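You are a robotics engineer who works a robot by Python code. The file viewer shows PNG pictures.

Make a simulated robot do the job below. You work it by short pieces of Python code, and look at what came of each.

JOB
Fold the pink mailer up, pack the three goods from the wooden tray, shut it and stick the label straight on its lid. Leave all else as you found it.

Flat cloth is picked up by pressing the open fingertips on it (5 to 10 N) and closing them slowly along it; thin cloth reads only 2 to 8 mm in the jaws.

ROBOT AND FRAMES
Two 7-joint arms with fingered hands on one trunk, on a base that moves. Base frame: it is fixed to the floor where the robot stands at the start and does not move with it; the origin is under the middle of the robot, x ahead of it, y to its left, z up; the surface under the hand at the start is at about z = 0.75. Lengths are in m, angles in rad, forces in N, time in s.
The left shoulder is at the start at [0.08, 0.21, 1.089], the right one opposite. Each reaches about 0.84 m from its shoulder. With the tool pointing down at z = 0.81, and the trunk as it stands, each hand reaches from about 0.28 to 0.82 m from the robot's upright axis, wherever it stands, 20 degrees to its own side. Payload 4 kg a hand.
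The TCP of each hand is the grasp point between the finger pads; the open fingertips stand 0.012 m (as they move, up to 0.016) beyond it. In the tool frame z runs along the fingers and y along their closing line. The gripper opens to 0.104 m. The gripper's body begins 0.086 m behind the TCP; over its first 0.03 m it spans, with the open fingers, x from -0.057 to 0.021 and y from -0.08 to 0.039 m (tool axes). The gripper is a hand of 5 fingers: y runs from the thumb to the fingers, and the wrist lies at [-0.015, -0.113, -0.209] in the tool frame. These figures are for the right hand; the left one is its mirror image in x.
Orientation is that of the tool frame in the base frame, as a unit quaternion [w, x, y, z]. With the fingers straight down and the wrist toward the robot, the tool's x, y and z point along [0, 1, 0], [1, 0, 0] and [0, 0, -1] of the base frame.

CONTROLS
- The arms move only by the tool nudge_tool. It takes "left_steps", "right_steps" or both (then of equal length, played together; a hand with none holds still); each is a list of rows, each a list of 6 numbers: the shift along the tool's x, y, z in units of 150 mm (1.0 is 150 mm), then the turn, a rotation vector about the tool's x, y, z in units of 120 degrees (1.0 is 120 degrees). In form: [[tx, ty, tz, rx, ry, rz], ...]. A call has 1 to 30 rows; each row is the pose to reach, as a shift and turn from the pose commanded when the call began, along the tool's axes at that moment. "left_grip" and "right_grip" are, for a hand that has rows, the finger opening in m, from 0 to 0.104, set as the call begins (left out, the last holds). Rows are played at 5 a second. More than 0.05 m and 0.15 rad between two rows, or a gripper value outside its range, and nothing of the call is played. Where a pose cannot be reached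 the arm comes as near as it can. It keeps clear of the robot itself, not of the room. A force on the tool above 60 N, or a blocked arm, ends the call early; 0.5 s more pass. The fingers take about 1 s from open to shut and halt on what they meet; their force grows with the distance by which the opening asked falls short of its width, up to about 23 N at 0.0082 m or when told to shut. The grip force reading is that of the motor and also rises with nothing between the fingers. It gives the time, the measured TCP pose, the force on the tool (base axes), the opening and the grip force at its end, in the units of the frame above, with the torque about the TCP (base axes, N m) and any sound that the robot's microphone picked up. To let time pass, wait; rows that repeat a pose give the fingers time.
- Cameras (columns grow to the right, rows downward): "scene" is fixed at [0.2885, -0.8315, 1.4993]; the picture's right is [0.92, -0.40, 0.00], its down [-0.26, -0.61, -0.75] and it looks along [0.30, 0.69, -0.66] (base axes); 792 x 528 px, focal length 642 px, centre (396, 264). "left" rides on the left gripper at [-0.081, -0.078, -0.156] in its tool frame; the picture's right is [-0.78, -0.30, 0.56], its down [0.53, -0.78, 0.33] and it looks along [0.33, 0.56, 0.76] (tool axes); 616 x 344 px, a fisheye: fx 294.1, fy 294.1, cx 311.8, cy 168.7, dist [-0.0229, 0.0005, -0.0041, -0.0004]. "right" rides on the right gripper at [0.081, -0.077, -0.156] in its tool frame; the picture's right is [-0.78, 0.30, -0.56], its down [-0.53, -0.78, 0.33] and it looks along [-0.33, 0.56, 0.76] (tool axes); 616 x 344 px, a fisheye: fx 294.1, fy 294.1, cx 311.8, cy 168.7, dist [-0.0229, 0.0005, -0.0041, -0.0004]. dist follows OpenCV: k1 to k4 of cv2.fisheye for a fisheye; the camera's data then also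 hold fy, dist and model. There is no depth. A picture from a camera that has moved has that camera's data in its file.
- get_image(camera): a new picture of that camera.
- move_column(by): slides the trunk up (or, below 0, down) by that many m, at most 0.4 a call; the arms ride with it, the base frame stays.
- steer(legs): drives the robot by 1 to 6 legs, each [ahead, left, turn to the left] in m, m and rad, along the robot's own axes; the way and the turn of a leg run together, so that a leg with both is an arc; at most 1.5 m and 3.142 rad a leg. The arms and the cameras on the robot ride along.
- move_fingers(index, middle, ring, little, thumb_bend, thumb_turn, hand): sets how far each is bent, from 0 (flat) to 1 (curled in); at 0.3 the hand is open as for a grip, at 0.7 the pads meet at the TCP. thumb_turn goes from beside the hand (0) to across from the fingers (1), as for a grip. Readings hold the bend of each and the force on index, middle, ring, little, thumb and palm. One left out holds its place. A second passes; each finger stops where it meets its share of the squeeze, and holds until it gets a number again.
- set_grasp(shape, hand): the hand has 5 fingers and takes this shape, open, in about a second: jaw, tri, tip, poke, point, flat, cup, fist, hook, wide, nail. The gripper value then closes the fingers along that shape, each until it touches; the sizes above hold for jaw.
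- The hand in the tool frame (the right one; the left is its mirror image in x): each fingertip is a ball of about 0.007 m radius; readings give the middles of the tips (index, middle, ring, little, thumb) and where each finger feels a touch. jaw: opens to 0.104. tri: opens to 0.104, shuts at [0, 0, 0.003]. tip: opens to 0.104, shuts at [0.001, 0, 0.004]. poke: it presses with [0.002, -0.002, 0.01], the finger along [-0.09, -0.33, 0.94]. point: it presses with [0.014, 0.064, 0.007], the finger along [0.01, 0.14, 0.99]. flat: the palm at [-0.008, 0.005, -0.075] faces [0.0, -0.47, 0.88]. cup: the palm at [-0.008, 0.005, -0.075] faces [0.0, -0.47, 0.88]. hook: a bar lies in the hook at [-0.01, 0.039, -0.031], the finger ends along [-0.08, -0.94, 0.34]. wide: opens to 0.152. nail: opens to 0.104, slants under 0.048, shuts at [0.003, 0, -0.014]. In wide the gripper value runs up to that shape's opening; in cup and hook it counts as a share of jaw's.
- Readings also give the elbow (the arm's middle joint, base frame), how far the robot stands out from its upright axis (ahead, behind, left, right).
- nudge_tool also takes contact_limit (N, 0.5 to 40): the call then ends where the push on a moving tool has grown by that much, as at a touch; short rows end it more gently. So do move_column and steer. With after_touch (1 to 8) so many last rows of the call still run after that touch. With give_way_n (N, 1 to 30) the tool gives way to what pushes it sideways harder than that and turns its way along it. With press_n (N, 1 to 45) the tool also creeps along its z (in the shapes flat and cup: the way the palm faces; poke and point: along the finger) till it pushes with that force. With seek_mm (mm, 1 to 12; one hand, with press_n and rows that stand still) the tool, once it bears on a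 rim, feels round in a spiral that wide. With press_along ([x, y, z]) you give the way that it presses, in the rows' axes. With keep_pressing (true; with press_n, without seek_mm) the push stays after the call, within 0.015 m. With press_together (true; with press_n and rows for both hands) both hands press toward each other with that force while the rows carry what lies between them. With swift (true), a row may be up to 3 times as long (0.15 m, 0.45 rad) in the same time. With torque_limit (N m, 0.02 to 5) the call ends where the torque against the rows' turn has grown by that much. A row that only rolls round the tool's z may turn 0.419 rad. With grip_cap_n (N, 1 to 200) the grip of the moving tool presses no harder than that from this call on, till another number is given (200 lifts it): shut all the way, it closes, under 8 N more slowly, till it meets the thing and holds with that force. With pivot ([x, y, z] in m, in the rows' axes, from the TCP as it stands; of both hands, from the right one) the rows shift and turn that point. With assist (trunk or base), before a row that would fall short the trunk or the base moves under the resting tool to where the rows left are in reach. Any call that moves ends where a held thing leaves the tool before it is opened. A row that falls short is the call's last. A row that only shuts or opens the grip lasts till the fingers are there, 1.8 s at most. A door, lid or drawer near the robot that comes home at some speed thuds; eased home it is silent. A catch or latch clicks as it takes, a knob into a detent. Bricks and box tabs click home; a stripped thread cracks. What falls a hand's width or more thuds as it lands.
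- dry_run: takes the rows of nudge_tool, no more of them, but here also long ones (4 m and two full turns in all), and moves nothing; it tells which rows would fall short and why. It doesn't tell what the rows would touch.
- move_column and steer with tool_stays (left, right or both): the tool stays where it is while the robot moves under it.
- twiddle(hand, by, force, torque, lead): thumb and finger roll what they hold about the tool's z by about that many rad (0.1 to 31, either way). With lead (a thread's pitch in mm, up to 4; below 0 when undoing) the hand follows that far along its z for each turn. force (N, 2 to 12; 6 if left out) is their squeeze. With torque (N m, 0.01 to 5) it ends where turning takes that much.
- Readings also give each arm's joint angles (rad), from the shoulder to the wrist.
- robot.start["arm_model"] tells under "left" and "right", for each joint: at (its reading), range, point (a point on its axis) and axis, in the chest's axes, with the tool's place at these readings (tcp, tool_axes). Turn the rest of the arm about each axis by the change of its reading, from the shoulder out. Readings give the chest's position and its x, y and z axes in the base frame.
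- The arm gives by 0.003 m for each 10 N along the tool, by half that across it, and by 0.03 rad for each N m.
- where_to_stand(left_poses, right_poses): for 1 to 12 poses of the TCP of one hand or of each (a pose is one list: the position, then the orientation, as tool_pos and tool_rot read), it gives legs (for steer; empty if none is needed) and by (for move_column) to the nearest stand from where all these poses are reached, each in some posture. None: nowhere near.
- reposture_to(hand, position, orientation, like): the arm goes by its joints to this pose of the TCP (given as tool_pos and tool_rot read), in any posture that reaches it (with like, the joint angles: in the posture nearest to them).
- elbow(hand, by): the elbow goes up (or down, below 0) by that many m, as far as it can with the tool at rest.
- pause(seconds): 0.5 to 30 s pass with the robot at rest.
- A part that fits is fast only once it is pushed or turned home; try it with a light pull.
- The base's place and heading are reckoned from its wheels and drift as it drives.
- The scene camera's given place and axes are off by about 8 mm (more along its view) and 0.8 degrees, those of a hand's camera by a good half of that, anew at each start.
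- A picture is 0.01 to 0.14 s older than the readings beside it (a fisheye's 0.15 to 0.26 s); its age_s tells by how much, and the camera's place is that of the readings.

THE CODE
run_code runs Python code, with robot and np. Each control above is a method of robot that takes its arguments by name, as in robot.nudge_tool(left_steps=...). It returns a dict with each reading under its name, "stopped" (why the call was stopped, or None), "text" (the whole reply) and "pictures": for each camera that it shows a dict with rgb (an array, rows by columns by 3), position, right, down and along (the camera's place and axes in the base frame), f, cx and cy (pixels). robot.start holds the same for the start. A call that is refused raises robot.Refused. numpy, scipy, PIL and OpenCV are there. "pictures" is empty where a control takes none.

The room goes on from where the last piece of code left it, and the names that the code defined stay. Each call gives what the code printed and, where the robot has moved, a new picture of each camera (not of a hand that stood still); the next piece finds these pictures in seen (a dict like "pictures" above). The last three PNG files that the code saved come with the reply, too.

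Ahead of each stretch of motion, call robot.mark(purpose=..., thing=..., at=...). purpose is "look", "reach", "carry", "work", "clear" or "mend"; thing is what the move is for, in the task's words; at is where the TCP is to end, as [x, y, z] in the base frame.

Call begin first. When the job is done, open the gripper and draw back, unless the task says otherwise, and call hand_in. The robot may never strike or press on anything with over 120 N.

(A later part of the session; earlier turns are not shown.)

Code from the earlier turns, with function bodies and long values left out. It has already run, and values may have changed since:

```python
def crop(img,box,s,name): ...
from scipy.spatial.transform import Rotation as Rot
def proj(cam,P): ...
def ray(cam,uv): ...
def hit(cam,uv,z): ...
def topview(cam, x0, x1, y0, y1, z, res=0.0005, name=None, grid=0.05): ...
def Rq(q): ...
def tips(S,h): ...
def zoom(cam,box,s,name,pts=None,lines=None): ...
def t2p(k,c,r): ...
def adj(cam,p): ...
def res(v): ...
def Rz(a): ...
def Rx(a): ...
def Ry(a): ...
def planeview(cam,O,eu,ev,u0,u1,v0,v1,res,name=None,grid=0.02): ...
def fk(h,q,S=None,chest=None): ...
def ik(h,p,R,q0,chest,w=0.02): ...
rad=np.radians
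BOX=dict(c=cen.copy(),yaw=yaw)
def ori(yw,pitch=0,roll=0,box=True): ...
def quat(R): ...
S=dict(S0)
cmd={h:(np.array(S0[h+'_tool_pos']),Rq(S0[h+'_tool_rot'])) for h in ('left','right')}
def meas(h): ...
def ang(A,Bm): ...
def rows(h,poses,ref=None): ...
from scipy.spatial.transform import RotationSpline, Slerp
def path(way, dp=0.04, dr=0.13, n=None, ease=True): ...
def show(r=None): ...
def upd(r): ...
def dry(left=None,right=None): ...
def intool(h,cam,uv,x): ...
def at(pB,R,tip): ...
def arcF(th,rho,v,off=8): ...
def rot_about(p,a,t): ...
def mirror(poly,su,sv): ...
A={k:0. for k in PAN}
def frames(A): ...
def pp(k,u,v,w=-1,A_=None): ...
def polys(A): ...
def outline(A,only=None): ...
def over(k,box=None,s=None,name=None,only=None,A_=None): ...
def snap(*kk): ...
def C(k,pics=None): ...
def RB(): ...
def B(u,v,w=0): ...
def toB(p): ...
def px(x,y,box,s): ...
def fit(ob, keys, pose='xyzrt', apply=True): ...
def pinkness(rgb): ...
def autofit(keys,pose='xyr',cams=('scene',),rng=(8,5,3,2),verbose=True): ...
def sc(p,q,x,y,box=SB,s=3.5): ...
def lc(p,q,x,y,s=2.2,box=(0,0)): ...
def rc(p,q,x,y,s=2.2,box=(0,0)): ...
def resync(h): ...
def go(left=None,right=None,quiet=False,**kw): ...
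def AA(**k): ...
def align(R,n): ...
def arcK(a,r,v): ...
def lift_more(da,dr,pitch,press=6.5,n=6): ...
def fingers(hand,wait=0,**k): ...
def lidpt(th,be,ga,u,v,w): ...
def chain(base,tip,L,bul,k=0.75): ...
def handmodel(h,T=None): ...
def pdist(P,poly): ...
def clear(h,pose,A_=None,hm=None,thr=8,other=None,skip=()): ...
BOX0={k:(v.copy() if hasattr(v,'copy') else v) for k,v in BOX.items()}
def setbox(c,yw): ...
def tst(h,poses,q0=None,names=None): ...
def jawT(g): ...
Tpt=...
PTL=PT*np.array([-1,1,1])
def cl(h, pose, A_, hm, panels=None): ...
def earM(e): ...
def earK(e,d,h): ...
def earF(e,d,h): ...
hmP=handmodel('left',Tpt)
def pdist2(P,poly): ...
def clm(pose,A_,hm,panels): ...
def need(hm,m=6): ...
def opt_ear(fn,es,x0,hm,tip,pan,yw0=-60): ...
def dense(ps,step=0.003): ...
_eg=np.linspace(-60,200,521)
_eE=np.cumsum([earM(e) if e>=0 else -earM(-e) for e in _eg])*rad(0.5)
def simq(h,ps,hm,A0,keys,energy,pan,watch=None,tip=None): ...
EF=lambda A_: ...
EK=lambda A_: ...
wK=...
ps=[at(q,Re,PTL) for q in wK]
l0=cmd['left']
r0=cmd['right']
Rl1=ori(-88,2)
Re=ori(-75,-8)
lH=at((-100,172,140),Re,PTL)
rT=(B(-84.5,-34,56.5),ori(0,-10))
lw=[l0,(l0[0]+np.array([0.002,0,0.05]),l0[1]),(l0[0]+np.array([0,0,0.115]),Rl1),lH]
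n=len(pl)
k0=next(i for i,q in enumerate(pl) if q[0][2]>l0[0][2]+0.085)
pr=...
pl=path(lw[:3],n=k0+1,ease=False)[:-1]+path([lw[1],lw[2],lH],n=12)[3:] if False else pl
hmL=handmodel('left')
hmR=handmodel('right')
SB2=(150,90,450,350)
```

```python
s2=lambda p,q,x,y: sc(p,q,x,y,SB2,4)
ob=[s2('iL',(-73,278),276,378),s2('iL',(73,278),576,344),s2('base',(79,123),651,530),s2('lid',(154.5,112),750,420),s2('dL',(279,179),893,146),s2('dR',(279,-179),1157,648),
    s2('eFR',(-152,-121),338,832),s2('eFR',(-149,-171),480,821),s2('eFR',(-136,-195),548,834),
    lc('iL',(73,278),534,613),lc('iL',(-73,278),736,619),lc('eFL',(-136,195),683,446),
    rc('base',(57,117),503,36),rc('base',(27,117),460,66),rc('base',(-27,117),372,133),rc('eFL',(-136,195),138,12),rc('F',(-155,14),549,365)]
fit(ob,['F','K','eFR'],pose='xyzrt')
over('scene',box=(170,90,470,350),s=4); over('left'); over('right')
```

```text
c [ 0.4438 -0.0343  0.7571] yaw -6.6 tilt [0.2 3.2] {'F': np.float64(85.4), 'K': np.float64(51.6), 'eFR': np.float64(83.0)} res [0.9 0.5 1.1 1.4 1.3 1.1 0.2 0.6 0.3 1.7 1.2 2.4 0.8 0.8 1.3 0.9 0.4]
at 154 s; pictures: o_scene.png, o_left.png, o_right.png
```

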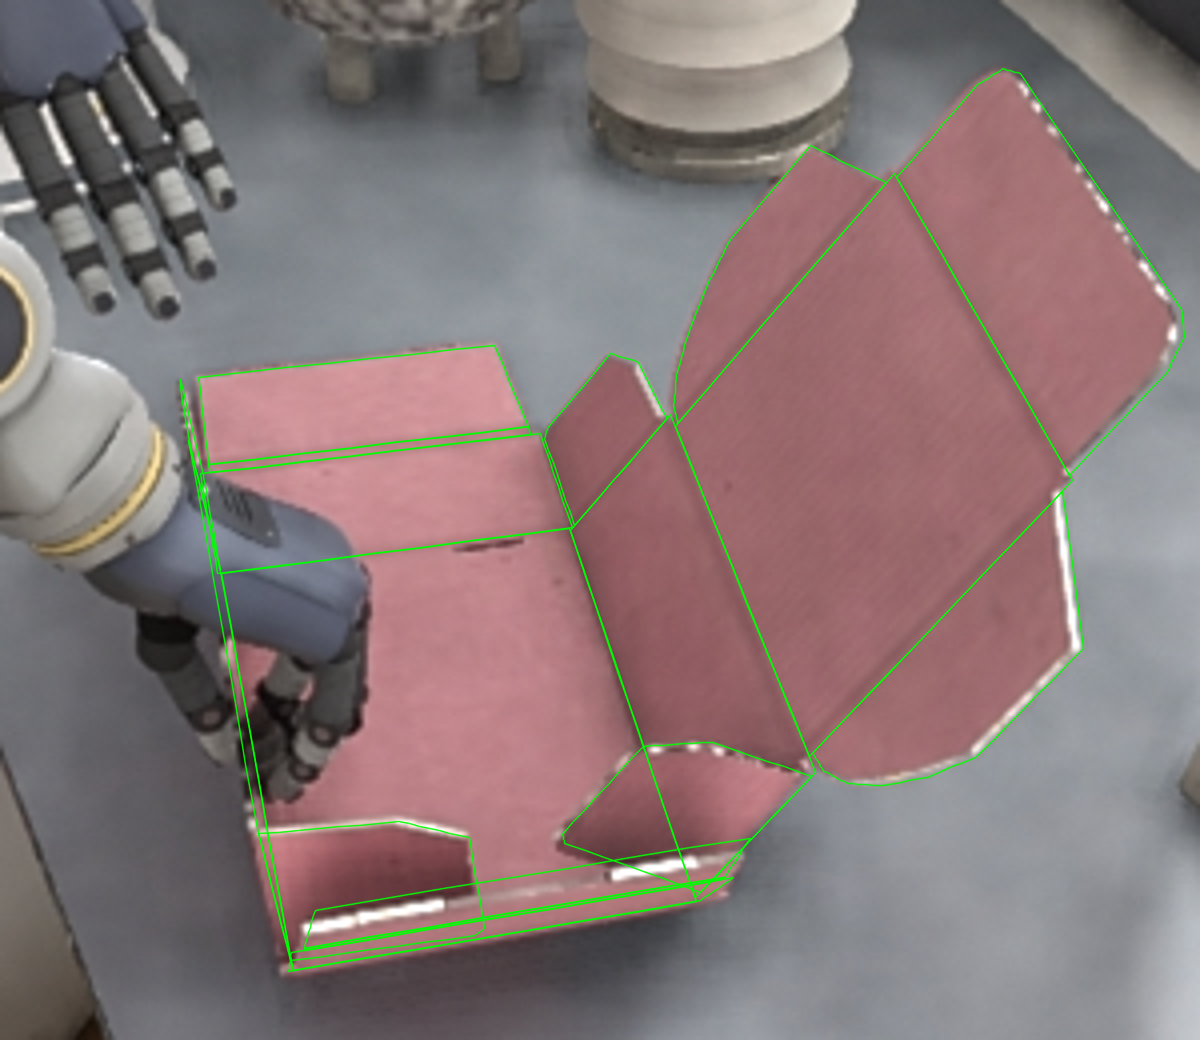

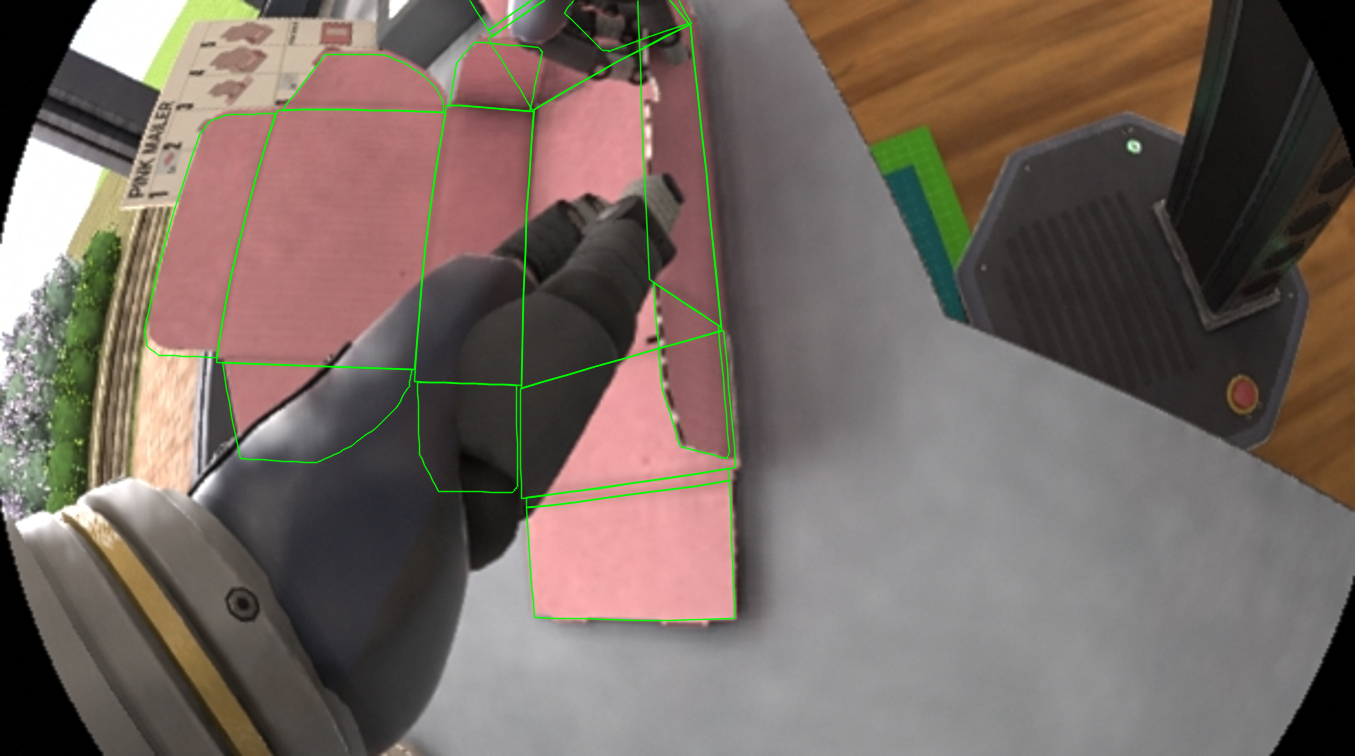

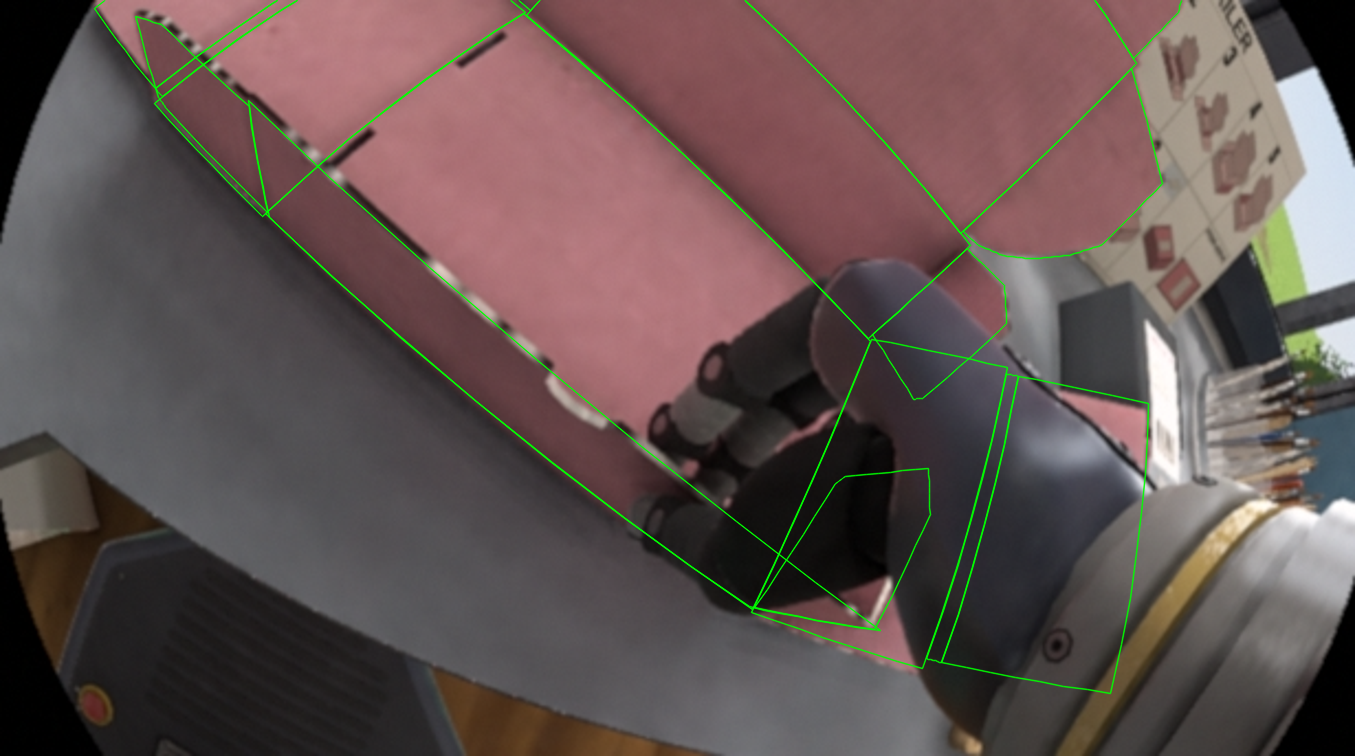

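```python
A['oR']=48
r0=cmd['right']
r1=(r0[0]+np.array([-0.003,-0.008,-0.0065]),Rz(rad(8))@r0[1])
pa=path([r0,(r0[0]+np.array([-0.002,-0.0055,-0.003]),Rz(rad(6))@r0[1]),r1],n=5)
robot.mark(purpose='carry',thing="the mailer blank: set it down square",at=list(r1[0]))
r=go(right=pa,quiet=True); print(S['right_ft_force'],S['right_finger forces'])
robot.mark(purpose='work',thing="the mailer's front wall: hold it upright and press the blank down",at=list(r1[0]-[0,0,0.005]))
Rr=cmd['right'][1]
r=go(right=[cmd['right']]*5,press_n=12,press_along=list(Rr.T@np.array([0,0,-1.])),keep_pressing=True)
print(S['right_fingertips'])
BOX['tilt']=np.zeros(2); BOX['c']=np.array([0.4385,-0.032,0.7525]); BOX['yaw']=rad(1); A['F']=87
snap(); SB2=(170,90,470,350); over('scene',box=SB2,s=4); over('left'); over('right')
```

```text
[0.3, -0.8, -0.1] [15.1, 3.6, 0.9, 0.0, 19.7, 0.1]
t 156.3 stopped: None
left B [-135.6  226.7  131.6] xyz [0.3427 0.2053 0.8967] F [0.1, -0.1, -0.4] gap 0.0002 ff [0.0, 0.0, 0.0, 0.0, 0.0, 0.0] elb [0.1061, 0.2936, 0.933] err [-0.3 -0.1 -0.1] 0.0
right B [-82.  -52.1  40.5] xyz [ 0.3587 -0.077   0.802 ] F [0.8, -0.8, 10.5] gap 0.0006 ff [17.2, 3.9, 0.0, 0.1, 21.0, 0.1] elb [0.0446, -0.2552, 0.9247] err [ 0.4 -0.1  3.1] 0.012
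  > left_mean force: [0.13, -0.15, 0.18]
  > right_mean force: [-0.42, -1.49, 10.07]
  > right_still pressing with: 12
  > right_touch: [[0.0072, 0.0014, 0.004], [-0.0098, -0.0034, 0.0045], -, -, [-0.0001, -0.0041, 0.001]]
  > right joints allow a turn about the tool's z of: [3.316, -1.571]
[[0.0065, 0.0046, 0.0029], [-0.0108, 0.0029, 0.0037], [-0.0267, -0.001, -0.0025], [-0.043, 0.0021, -0.0122], [0.0012, -0.0086, 0.0018]]
at 156 s; pictures: scene, right, o_scene.png, o_left.png, o_right.png
```

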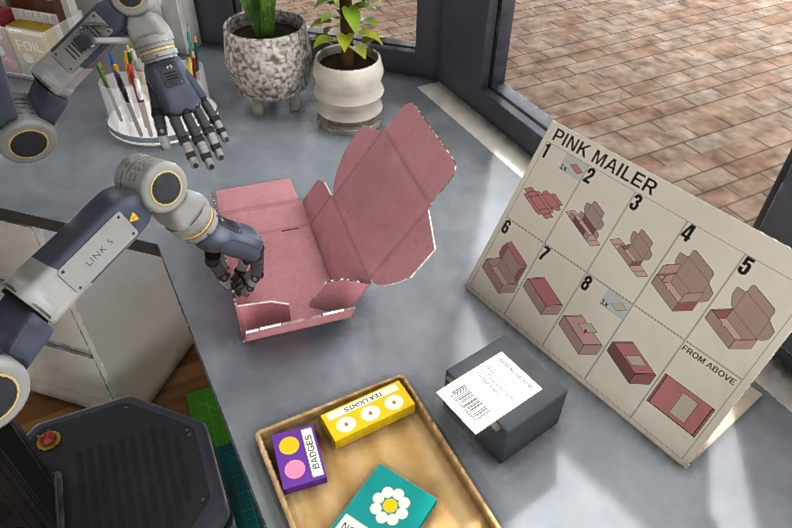

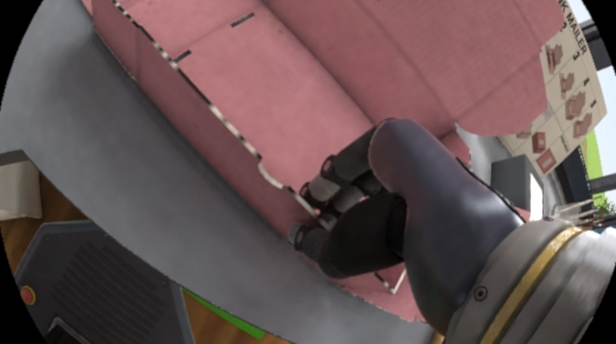

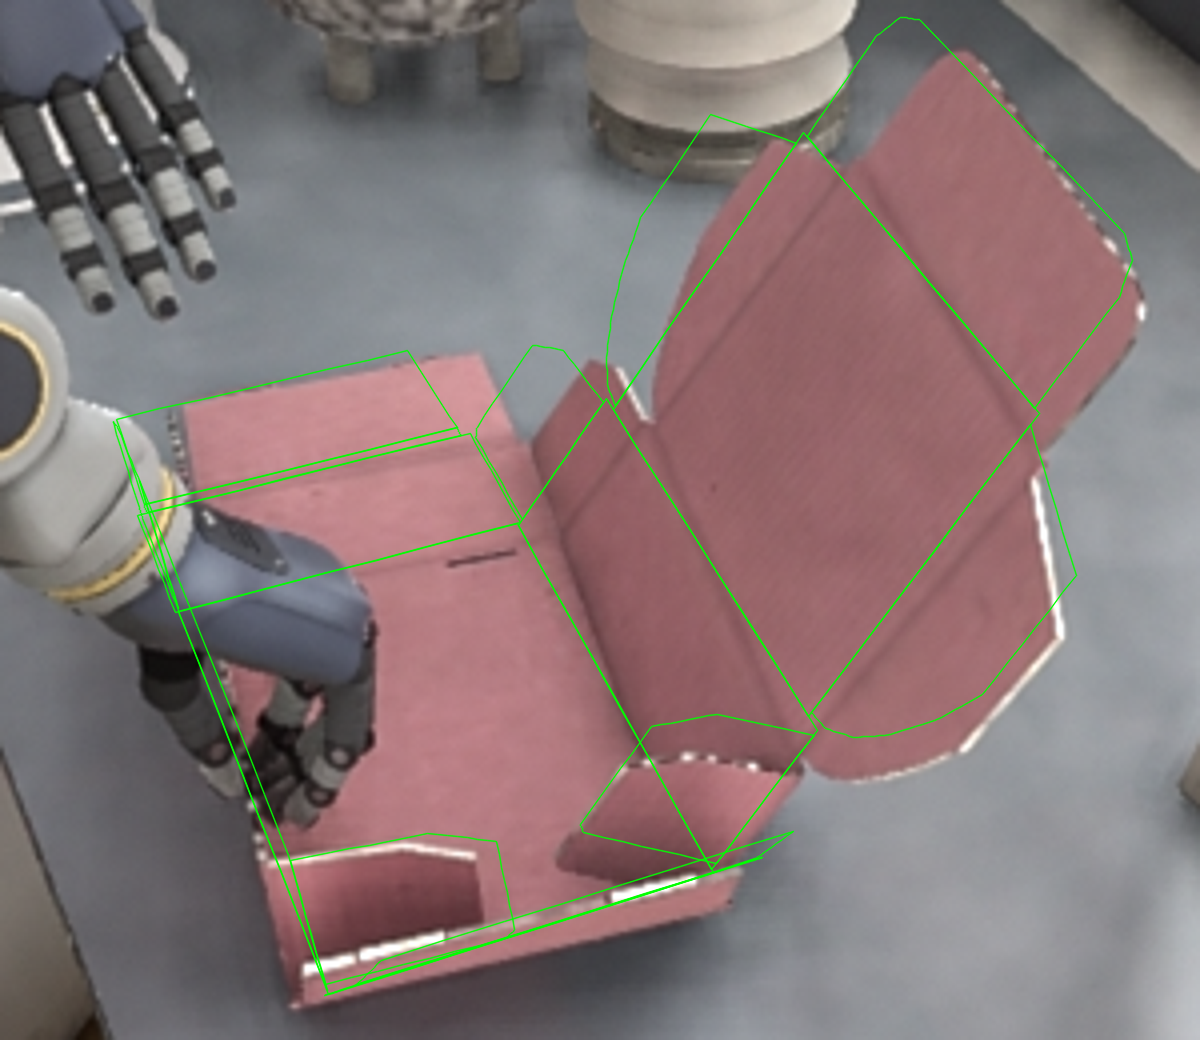

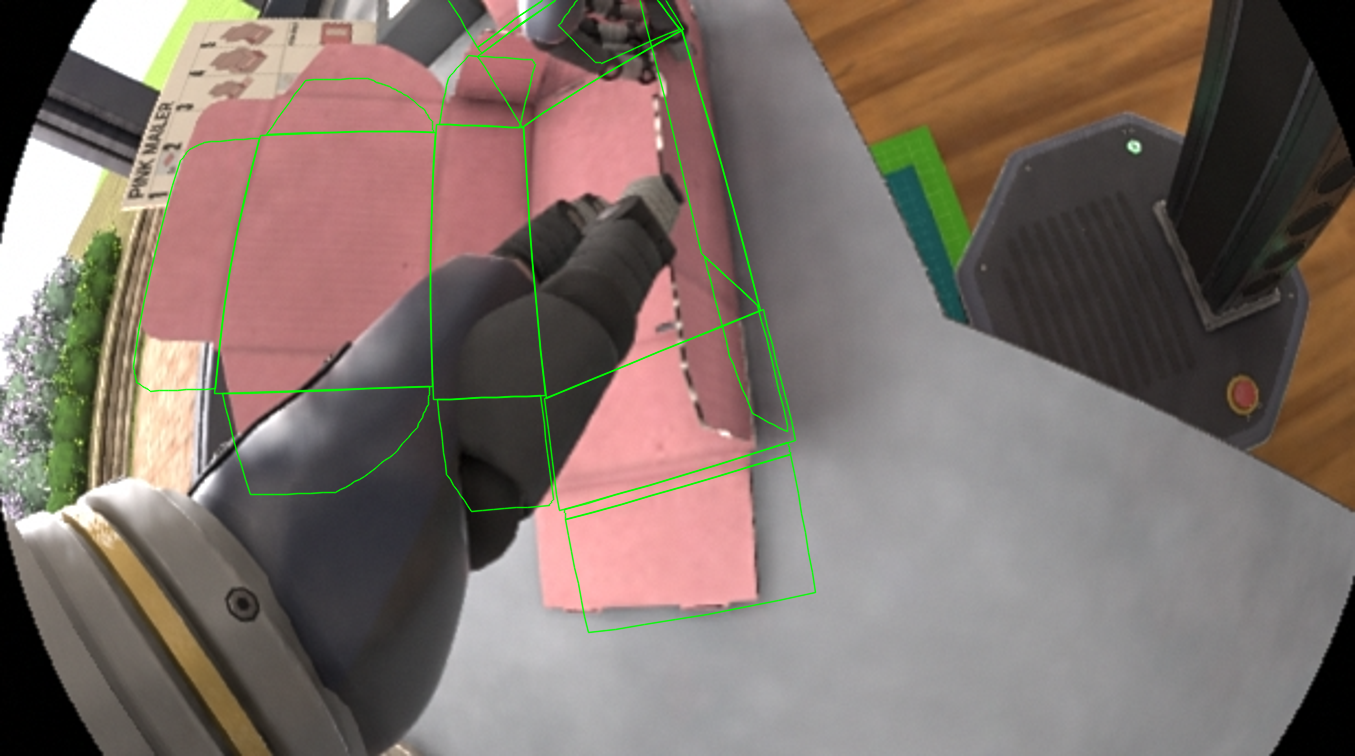

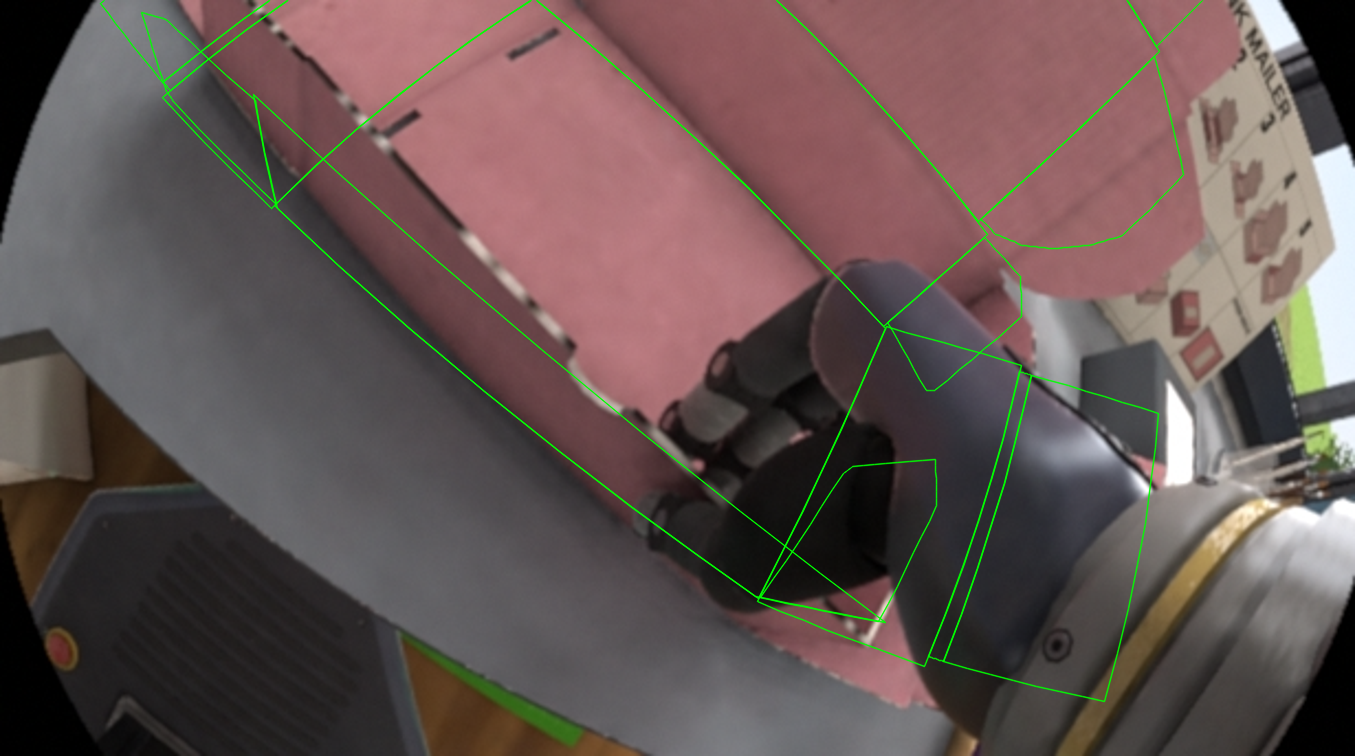

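```python
ob=[s2('iL',(-73,278),185,405),s2('iL',(73,278),480,353),s2('base',(79,123),562,535),s2('lid',(154.5,112),655,424),s2('dL',(279,179),780,141),s2('dR',(279,-179),1060,636),
    s2('eFR',(-152,-121),268,861),s2('eFR',(-149,-171),408,846),s2('eFR',(-136,-195),475,856),s2('base',(57,117),516,552),s2('base',(27,117),448,565),
    s2('iR',(-57,-281),360,955) ,
    lc('iL',(73,278),544,605),lc('iL',(-73,278),756,599),lc('eFL',(-136,195),704,425),
    rc('base',(57,117),557,34),rc('base',(27,117),510,57),rc('base',(-27,117),418,116),rc('F',(-155,14),572,347)]
ob=[o for o in ob if o[1]!='iR']
fit(ob,['F','K','eFR'],pose='xyr')
over('scene',box=SB2,s=4); over('right')
```

```text
c [ 0.4403 -0.0421  0.7525] yaw -5.1 tilt [0. 0.] {'F': np.float64(88.4), 'K': np.float64(52.0), 'eFR': np.float64(86.7)} res [0.6 0.8 0.8 1.5 2.  1.3 1.7 0.8 0.3 0.5 0.8 1.1 1.  1.3 1.2 1.  0.  2. ]
at 156 s; pictures: o_scene.png, o_right.png
```

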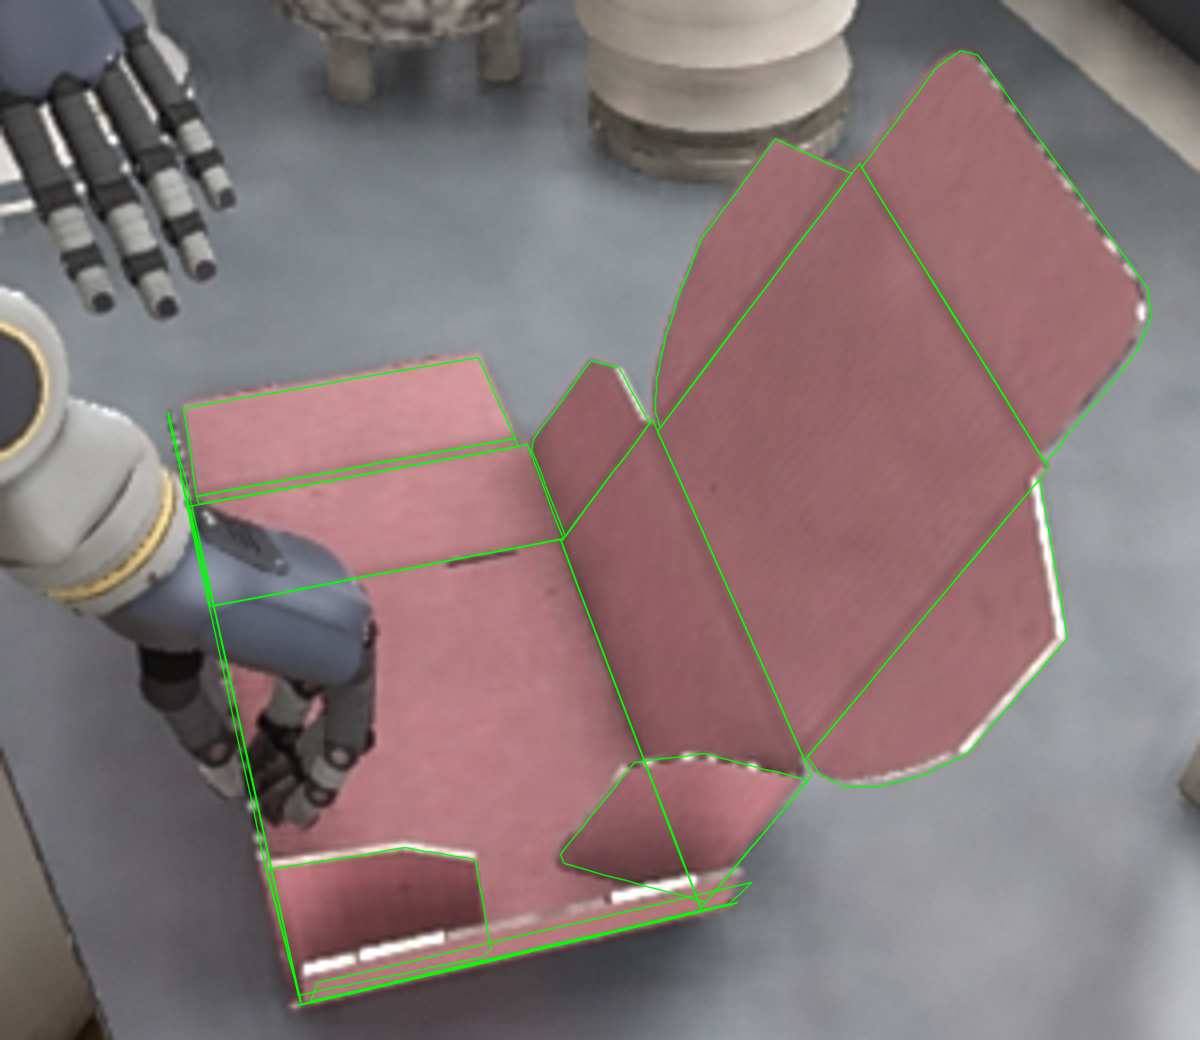

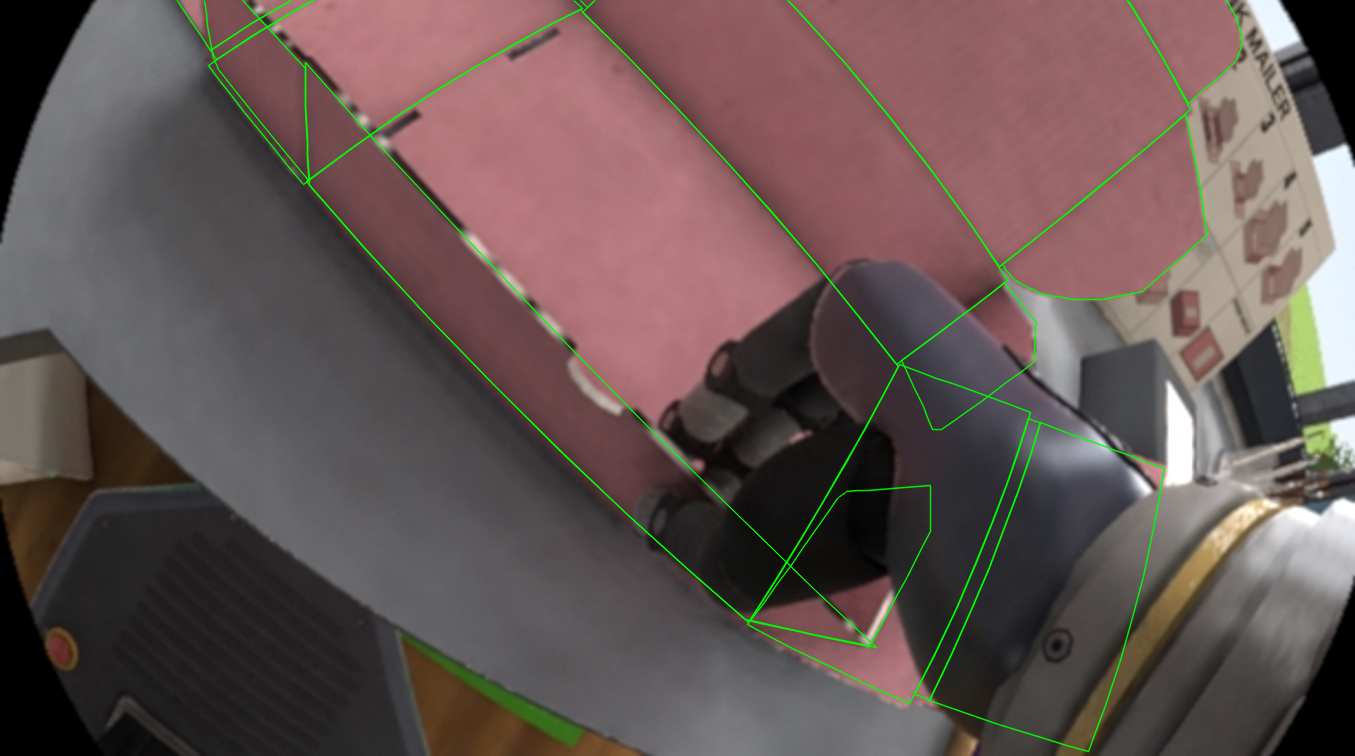

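```python
A['oR']=50
Re=ori(-72,-5)
robot.mark(purpose='reach',thing="the mailer's front-left ear",at=list(at((-98,172,54),Re,PTL)[0]))
r=upd(robot.set_grasp(shape='point',hand='left')); print(S['clock'],S['left_bend'],S['left_fingertips'],S['right_ft_force'])
hmP=handmodel('left',Tpt); hmR=handmodel('right')
wF=[(-99,172,110),(-98,172,58),(-88,171,54),(-64,168,54),(-44,152,54),(-32,129,54),(-34,104,54),(-46,86,54),(-61,77,54)]
ps=[at(q,Re,PTL) for q in wF]
simq('left',ps,hmP,AA(),['eFL'],EF,['eFL'],'eFL',PTL)
print(clear('left',ps[-1],AA(eFL=165),hmP,other=(hmR,meas('right'))))
pa=path([cmd['left']]+ps,dp=0.022); print(len(pa)); dry(left=pa)
```

```text
157.2 [0.26, 0.98, 0.96, 0.96, 0.96, 0.58] [[-0.0136, 0.0664, -0.0022], [0.0106, -0.0077, -0.054], [0.0249, -0.0117, -0.056], [0.0369, -0.0111, -0.0617], [-0.0179, 0.0332, -0.0273]] [0.4, -1.8, 9.8]
[-98. 172.  58.] {'eFL': 0} [-139.  172.  -18.] 
[-88. 171.  54.] {'eFL': 2} [-134.  171.  -10.] idx2/eFL:0 idx1/eFL:0
[-64. 168.  54.] {'eFL': 28} [-134.  170.   -9.] idx2/eFL:0 idx1/eFL:0
[-44. 152.  54.] {'eFL': 59} [-133.  168.   -9.] idx2/eFL:0 idx1/eFL:1
[-32. 129.  54.] {'eFL': 90} [-133.  170.   -9.] idx2/eFL:0 idx1/eFL:1
[-34. 104.  54.] {'eFL': 119} [-133.  170.   -9.] idx2/eFL:0 idx1/eFL:2
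[-46.  86.  54.] {'eFL': 144} [-133.  170.   -9.] idx2/eFL:0 idx1/eFL:1
[-61.  77.  54.] {'eFL': 165} [-133.  169.   -9.] idx2/eFL:0 idx1/eFL:1
idx2/eFL:0 idx1/eFL:1
13
every row is in reach
left fingertips at the last pose, as now bent (base frame): [[0.385, 0.041, 0.806], [0.393, 0.114, 0.864], [0.407, 0.12, 0.867], [0.418, 0.122, 0.873], [0.374, 0.07, 0.834]]
at 157 s; pictures: scene
```

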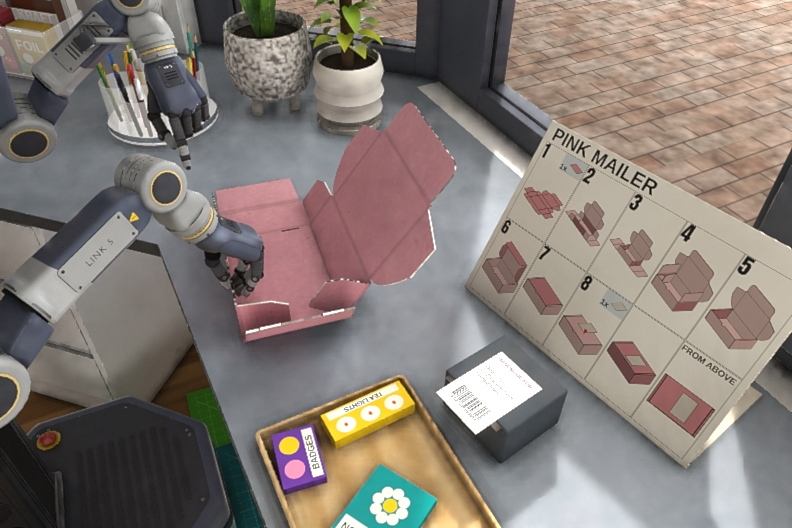

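```python
hmP=handmodel('left')
for q,e in zip(ps[2:],(2,28,59,90,119,144,165)): print(e,clear('left',q,AA(eFL=e),hmP,other=(hmR,meas('right'))))
pa=path([cmd['left']]+ps[:2],dp=0.035)
r=go(left=pa,quiet=True); print(r['stopped'],S['left_ft_force'],S['left_finger forces'],np.round(toB(tips(S,'left'))[0],1))
pb=path([cmd['left']]+ps[2:],dp=0.018)
robot.mark(purpose='work',thing="the mailer's front-left ear: fold it in",at=list(pb[-1][0]))
if not r['stopped'] and max(S['left_finger forces'])<0.5:
    r=go(left=pb); print(np.round(toB(tips(S,'left'))[0],1))
snap(); over('scene',box=SB2,s=4,A_=AA(eFL=165)); over('right',A_=AA(eFL=165))
```

```text
2 idx2/eFL:0 idx1/eFL:0
28 idx2/eFL:-1 idx1/eFL:-1
59 idx2/eFL:0 idx1/eFL:1
90 idx2/eFL:1 idx1/eFL:2
119 idx2/eFL:1 idx1/eFL:2
144 idx2/eFL:0 idx1/eFL:2
165 th2/F:0 idx2/eFL:0 idx1/eFL:1 th2/eFL:2 th1/F:5
None [-0.4, -1.1, -0.3] [0.0, 0.0, 0.0, 0.0, 0.0, 0.0] [-102.7  175.3   53.7]
t 161.3 stopped: None
left B [-67.  145.5  60.3] xyz [0.3866 0.1088 0.8128] F [1.3, 0.6, 1.1] gap 0.0002 ff [0.9, 0.0, 0.0, 0.0, 0.1, 0.0] elb [0.1029, 0.267, 0.9259] err [1.3 0.4 2.5] 0.01
right B [-78.8 -41.1  47.8] xyz [ 0.3582 -0.076   0.8003] F [-0.4, -0.4, 12.2] gap 0.0001 ff [17.0, 3.5, 0.0, 0.0, 20.8, 0.0] elb [0.0431, -0.2545, 0.9228] err [-0.1  0.9  1.4] 0.012
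  > left_touch: [[-0.0205, 0.0619, -0.0153], -, -, -, -]
  > right_still pressing with: 12
  > right_touch: [[0.0059, 0.0012, 0.0043], [-0.0107, -0.0028, 0.004], -, -, [-0.0016, -0.005, 0.0005]]
  > left joints allow a turn about the tool's z of: [2.967, -1.222]
[-60.4  80.5  55.3]
at 161 s; pictures: scene, left, o_scene.png, o_right.png
```

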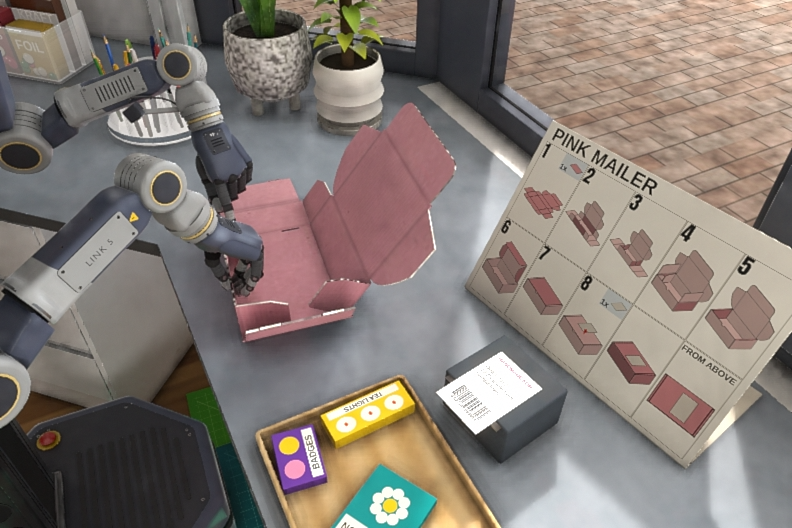

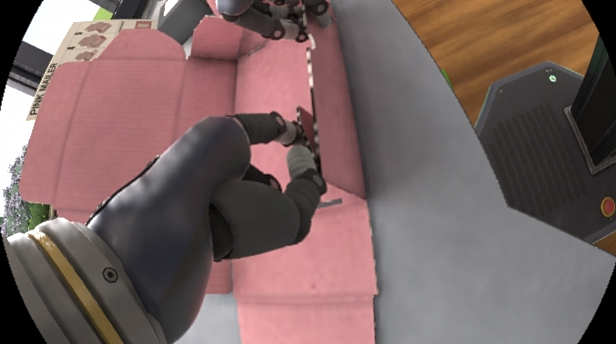

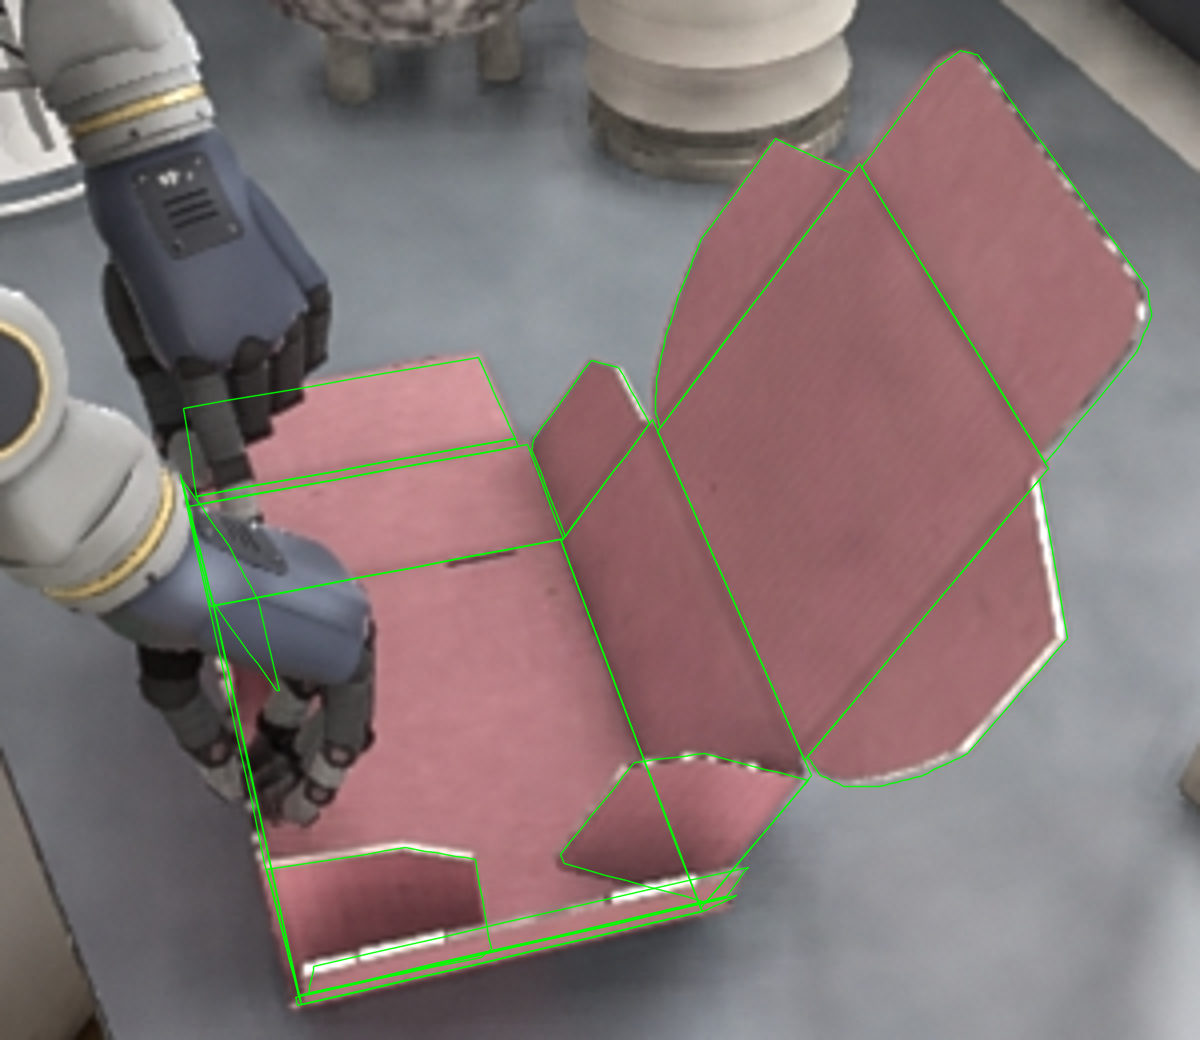

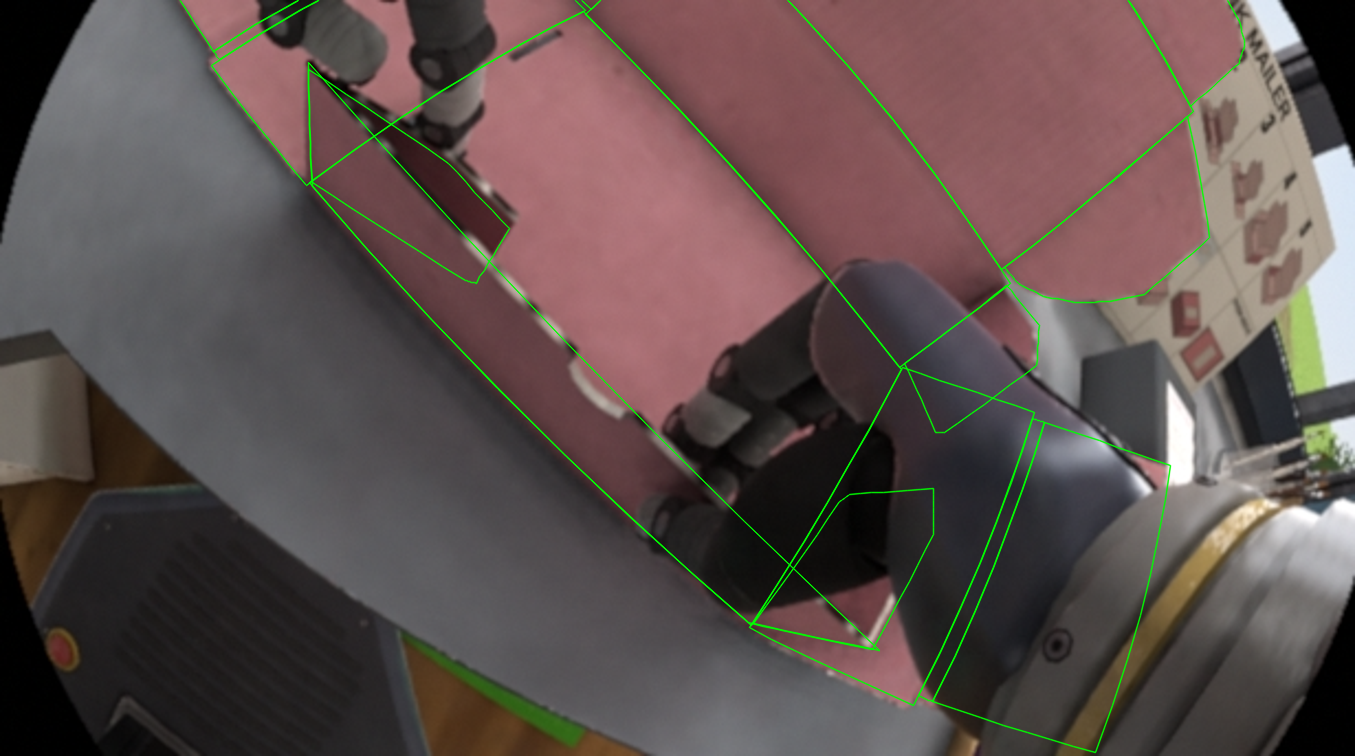

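```python
cmd['left']=meas('left')[0]-np.array([0.0002,0,0.0003]),cmd['left'][1]
w1=[(-66,78.5,57)]
w2=[(-62,80,70),(-42,96,95),(40,165,92),(110,214,72),(137,210,47),(137,178,39)]
p1=[at(q,Re,PTL) for q in w1]; p2=path(p1+[at(q,Re,PTL) for q in w2],dp=0.032)
for q in p2: print(np.round(toB(q[0]+q[1]@PTL)),clear('left',q,AA(eFL=87),hmP,other=(hmR,meas('right'))))
dry(left=p1+p2)
wK=[(137,178,39),(112,177,41),(90,176,45),(72,174,48),(60,164,51),(58,148,55),(67,130,59),(82,106,60),(96,88,53),(108,77,44),(115,74,37)]
pK=[at(q,Re,PTL) for q in wK]
simq('left',pK,hmP,AA(eFL=87),['K','eKL'],EK,['K','dL','eKL'],'eKL',PTL)
tst('left',pK[::3])
```

```text
[-63.  80.  69.] 
[-50.  89.  91.] 
[-30. 106.  95.] 
[ -8. 125.  94.] 
[ 16. 146.  93.] 
[ 40. 165.  92.] 
[ 64. 186.  88.] 
[ 89. 205.  81.] 
[112. 214.  71.] 
[136. 211.  49.] 
[138. 193.  41.] 
[137. 178.  39.] 
every row is in reach
left fingertips at the last pose, as now bent (base frame): [[0.593, 0.127, 0.792], [0.601, 0.196, 0.854], [0.615, 0.202, 0.86], [0.627, 0.204, 0.864], [0.582, 0.156, 0.821]]
[112. 177.  41.] {'K': 61, 'eKL': 7} [132. 176. -16.] idx1/eKL:0 idx2/eKL:1
[ 90. 176.  45.] {'K': 72, 'eKL': 17} [126. 175. -13.] idx1/eKL:0 idx2/eKL:1
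[ 72. 174.  48.] {'K': 79, 'eKL': 26} [126. 176. -10.] idx1/eKL:0 idx2/eKL:0
[ 60. 164.  51.] {'K': 71, 'eKL': 49} [122. 176. -11.] idx1/eKL:0 idx2/eKL:0
[ 58. 148.  55.] {'K': 59, 'eKL': 69} [116. 174. -10.] idx1/eKL:0 idx2/eKL:0
[ 67. 130.  59.] {'K': 53, 'eKL': 87} [120. 167.  -8.] idx2/eKL:0 idx1/eKL:0
[ 82. 106.  60.] {'K': 42, 'eKL': 118} [122. 166.  -8.] idx2/eKL:0
[96. 88. 53.] {'K': 35, 'eKL': 142} [124. 168.  -8.] idx2/eKL:0
[108.  77.  44.] {'K': 31, 'eKL': 160} [127. 170.  -8.] idx2/eKL:0
[115.  74.  37.] {'K': 29, 'eKL': 170} [129. 170.  -8.] idx2/eKL:0
left 0 [0.592 0.191 0.795] err 0.0001 0.000 [ 0.39  0.92 -0.71  0.68  1.1  -1.35 -1.4 ] elb [0.29 0.31 1.03] wr [0.58 0.29 1.01]
left 1 [0.526 0.193 0.804] err 0.0000 0.000 [ 0.58  0.71 -0.76  1.1   1.   -1.48 -1.27] elb [0.22 0.32 0.98] wr [0.52 0.29 1.02]
left 2 [0.518 0.15  0.815] err 0.0000 0.000 [ 0.53  0.68 -0.78  1.2   0.97 -1.47 -1.15] elb [0.22 0.31 0.98] wr [0.51 0.25 1.03]
left 3 [0.554 0.093 0.8  ] err 0.0000 0.000 [ 0.32  0.77 -0.76  0.98  1.   -1.32 -1.11] elb [0.26 0.29 1.  ] wr [0.55 0.19 1.02]
at 161 s; pictures: scene
```

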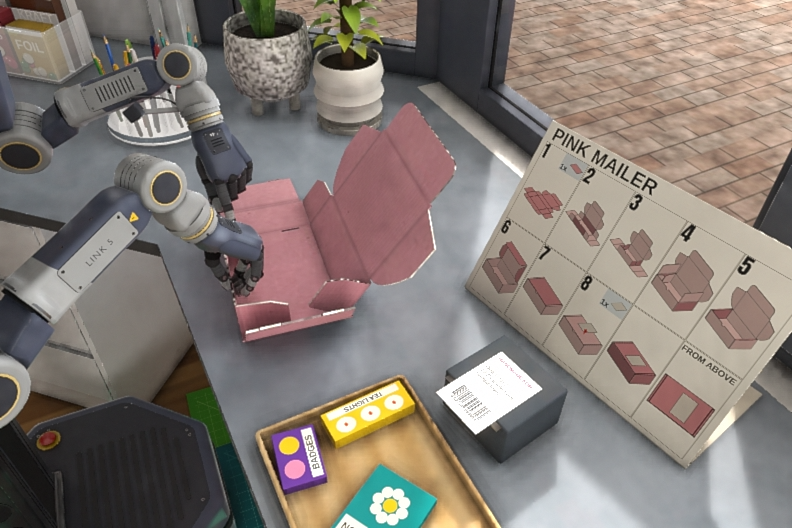

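```python
zoom(C('scene'),(440,90,600,330),4,'z1.png'); zoom(C('left'),(0,0,200,160),6,'z2.png'); zoom(C('right'),(480,0,616,200),5,'z3.png')
```

```text
at 161 s; pictures: z1.png, z2.png, z3.png
```

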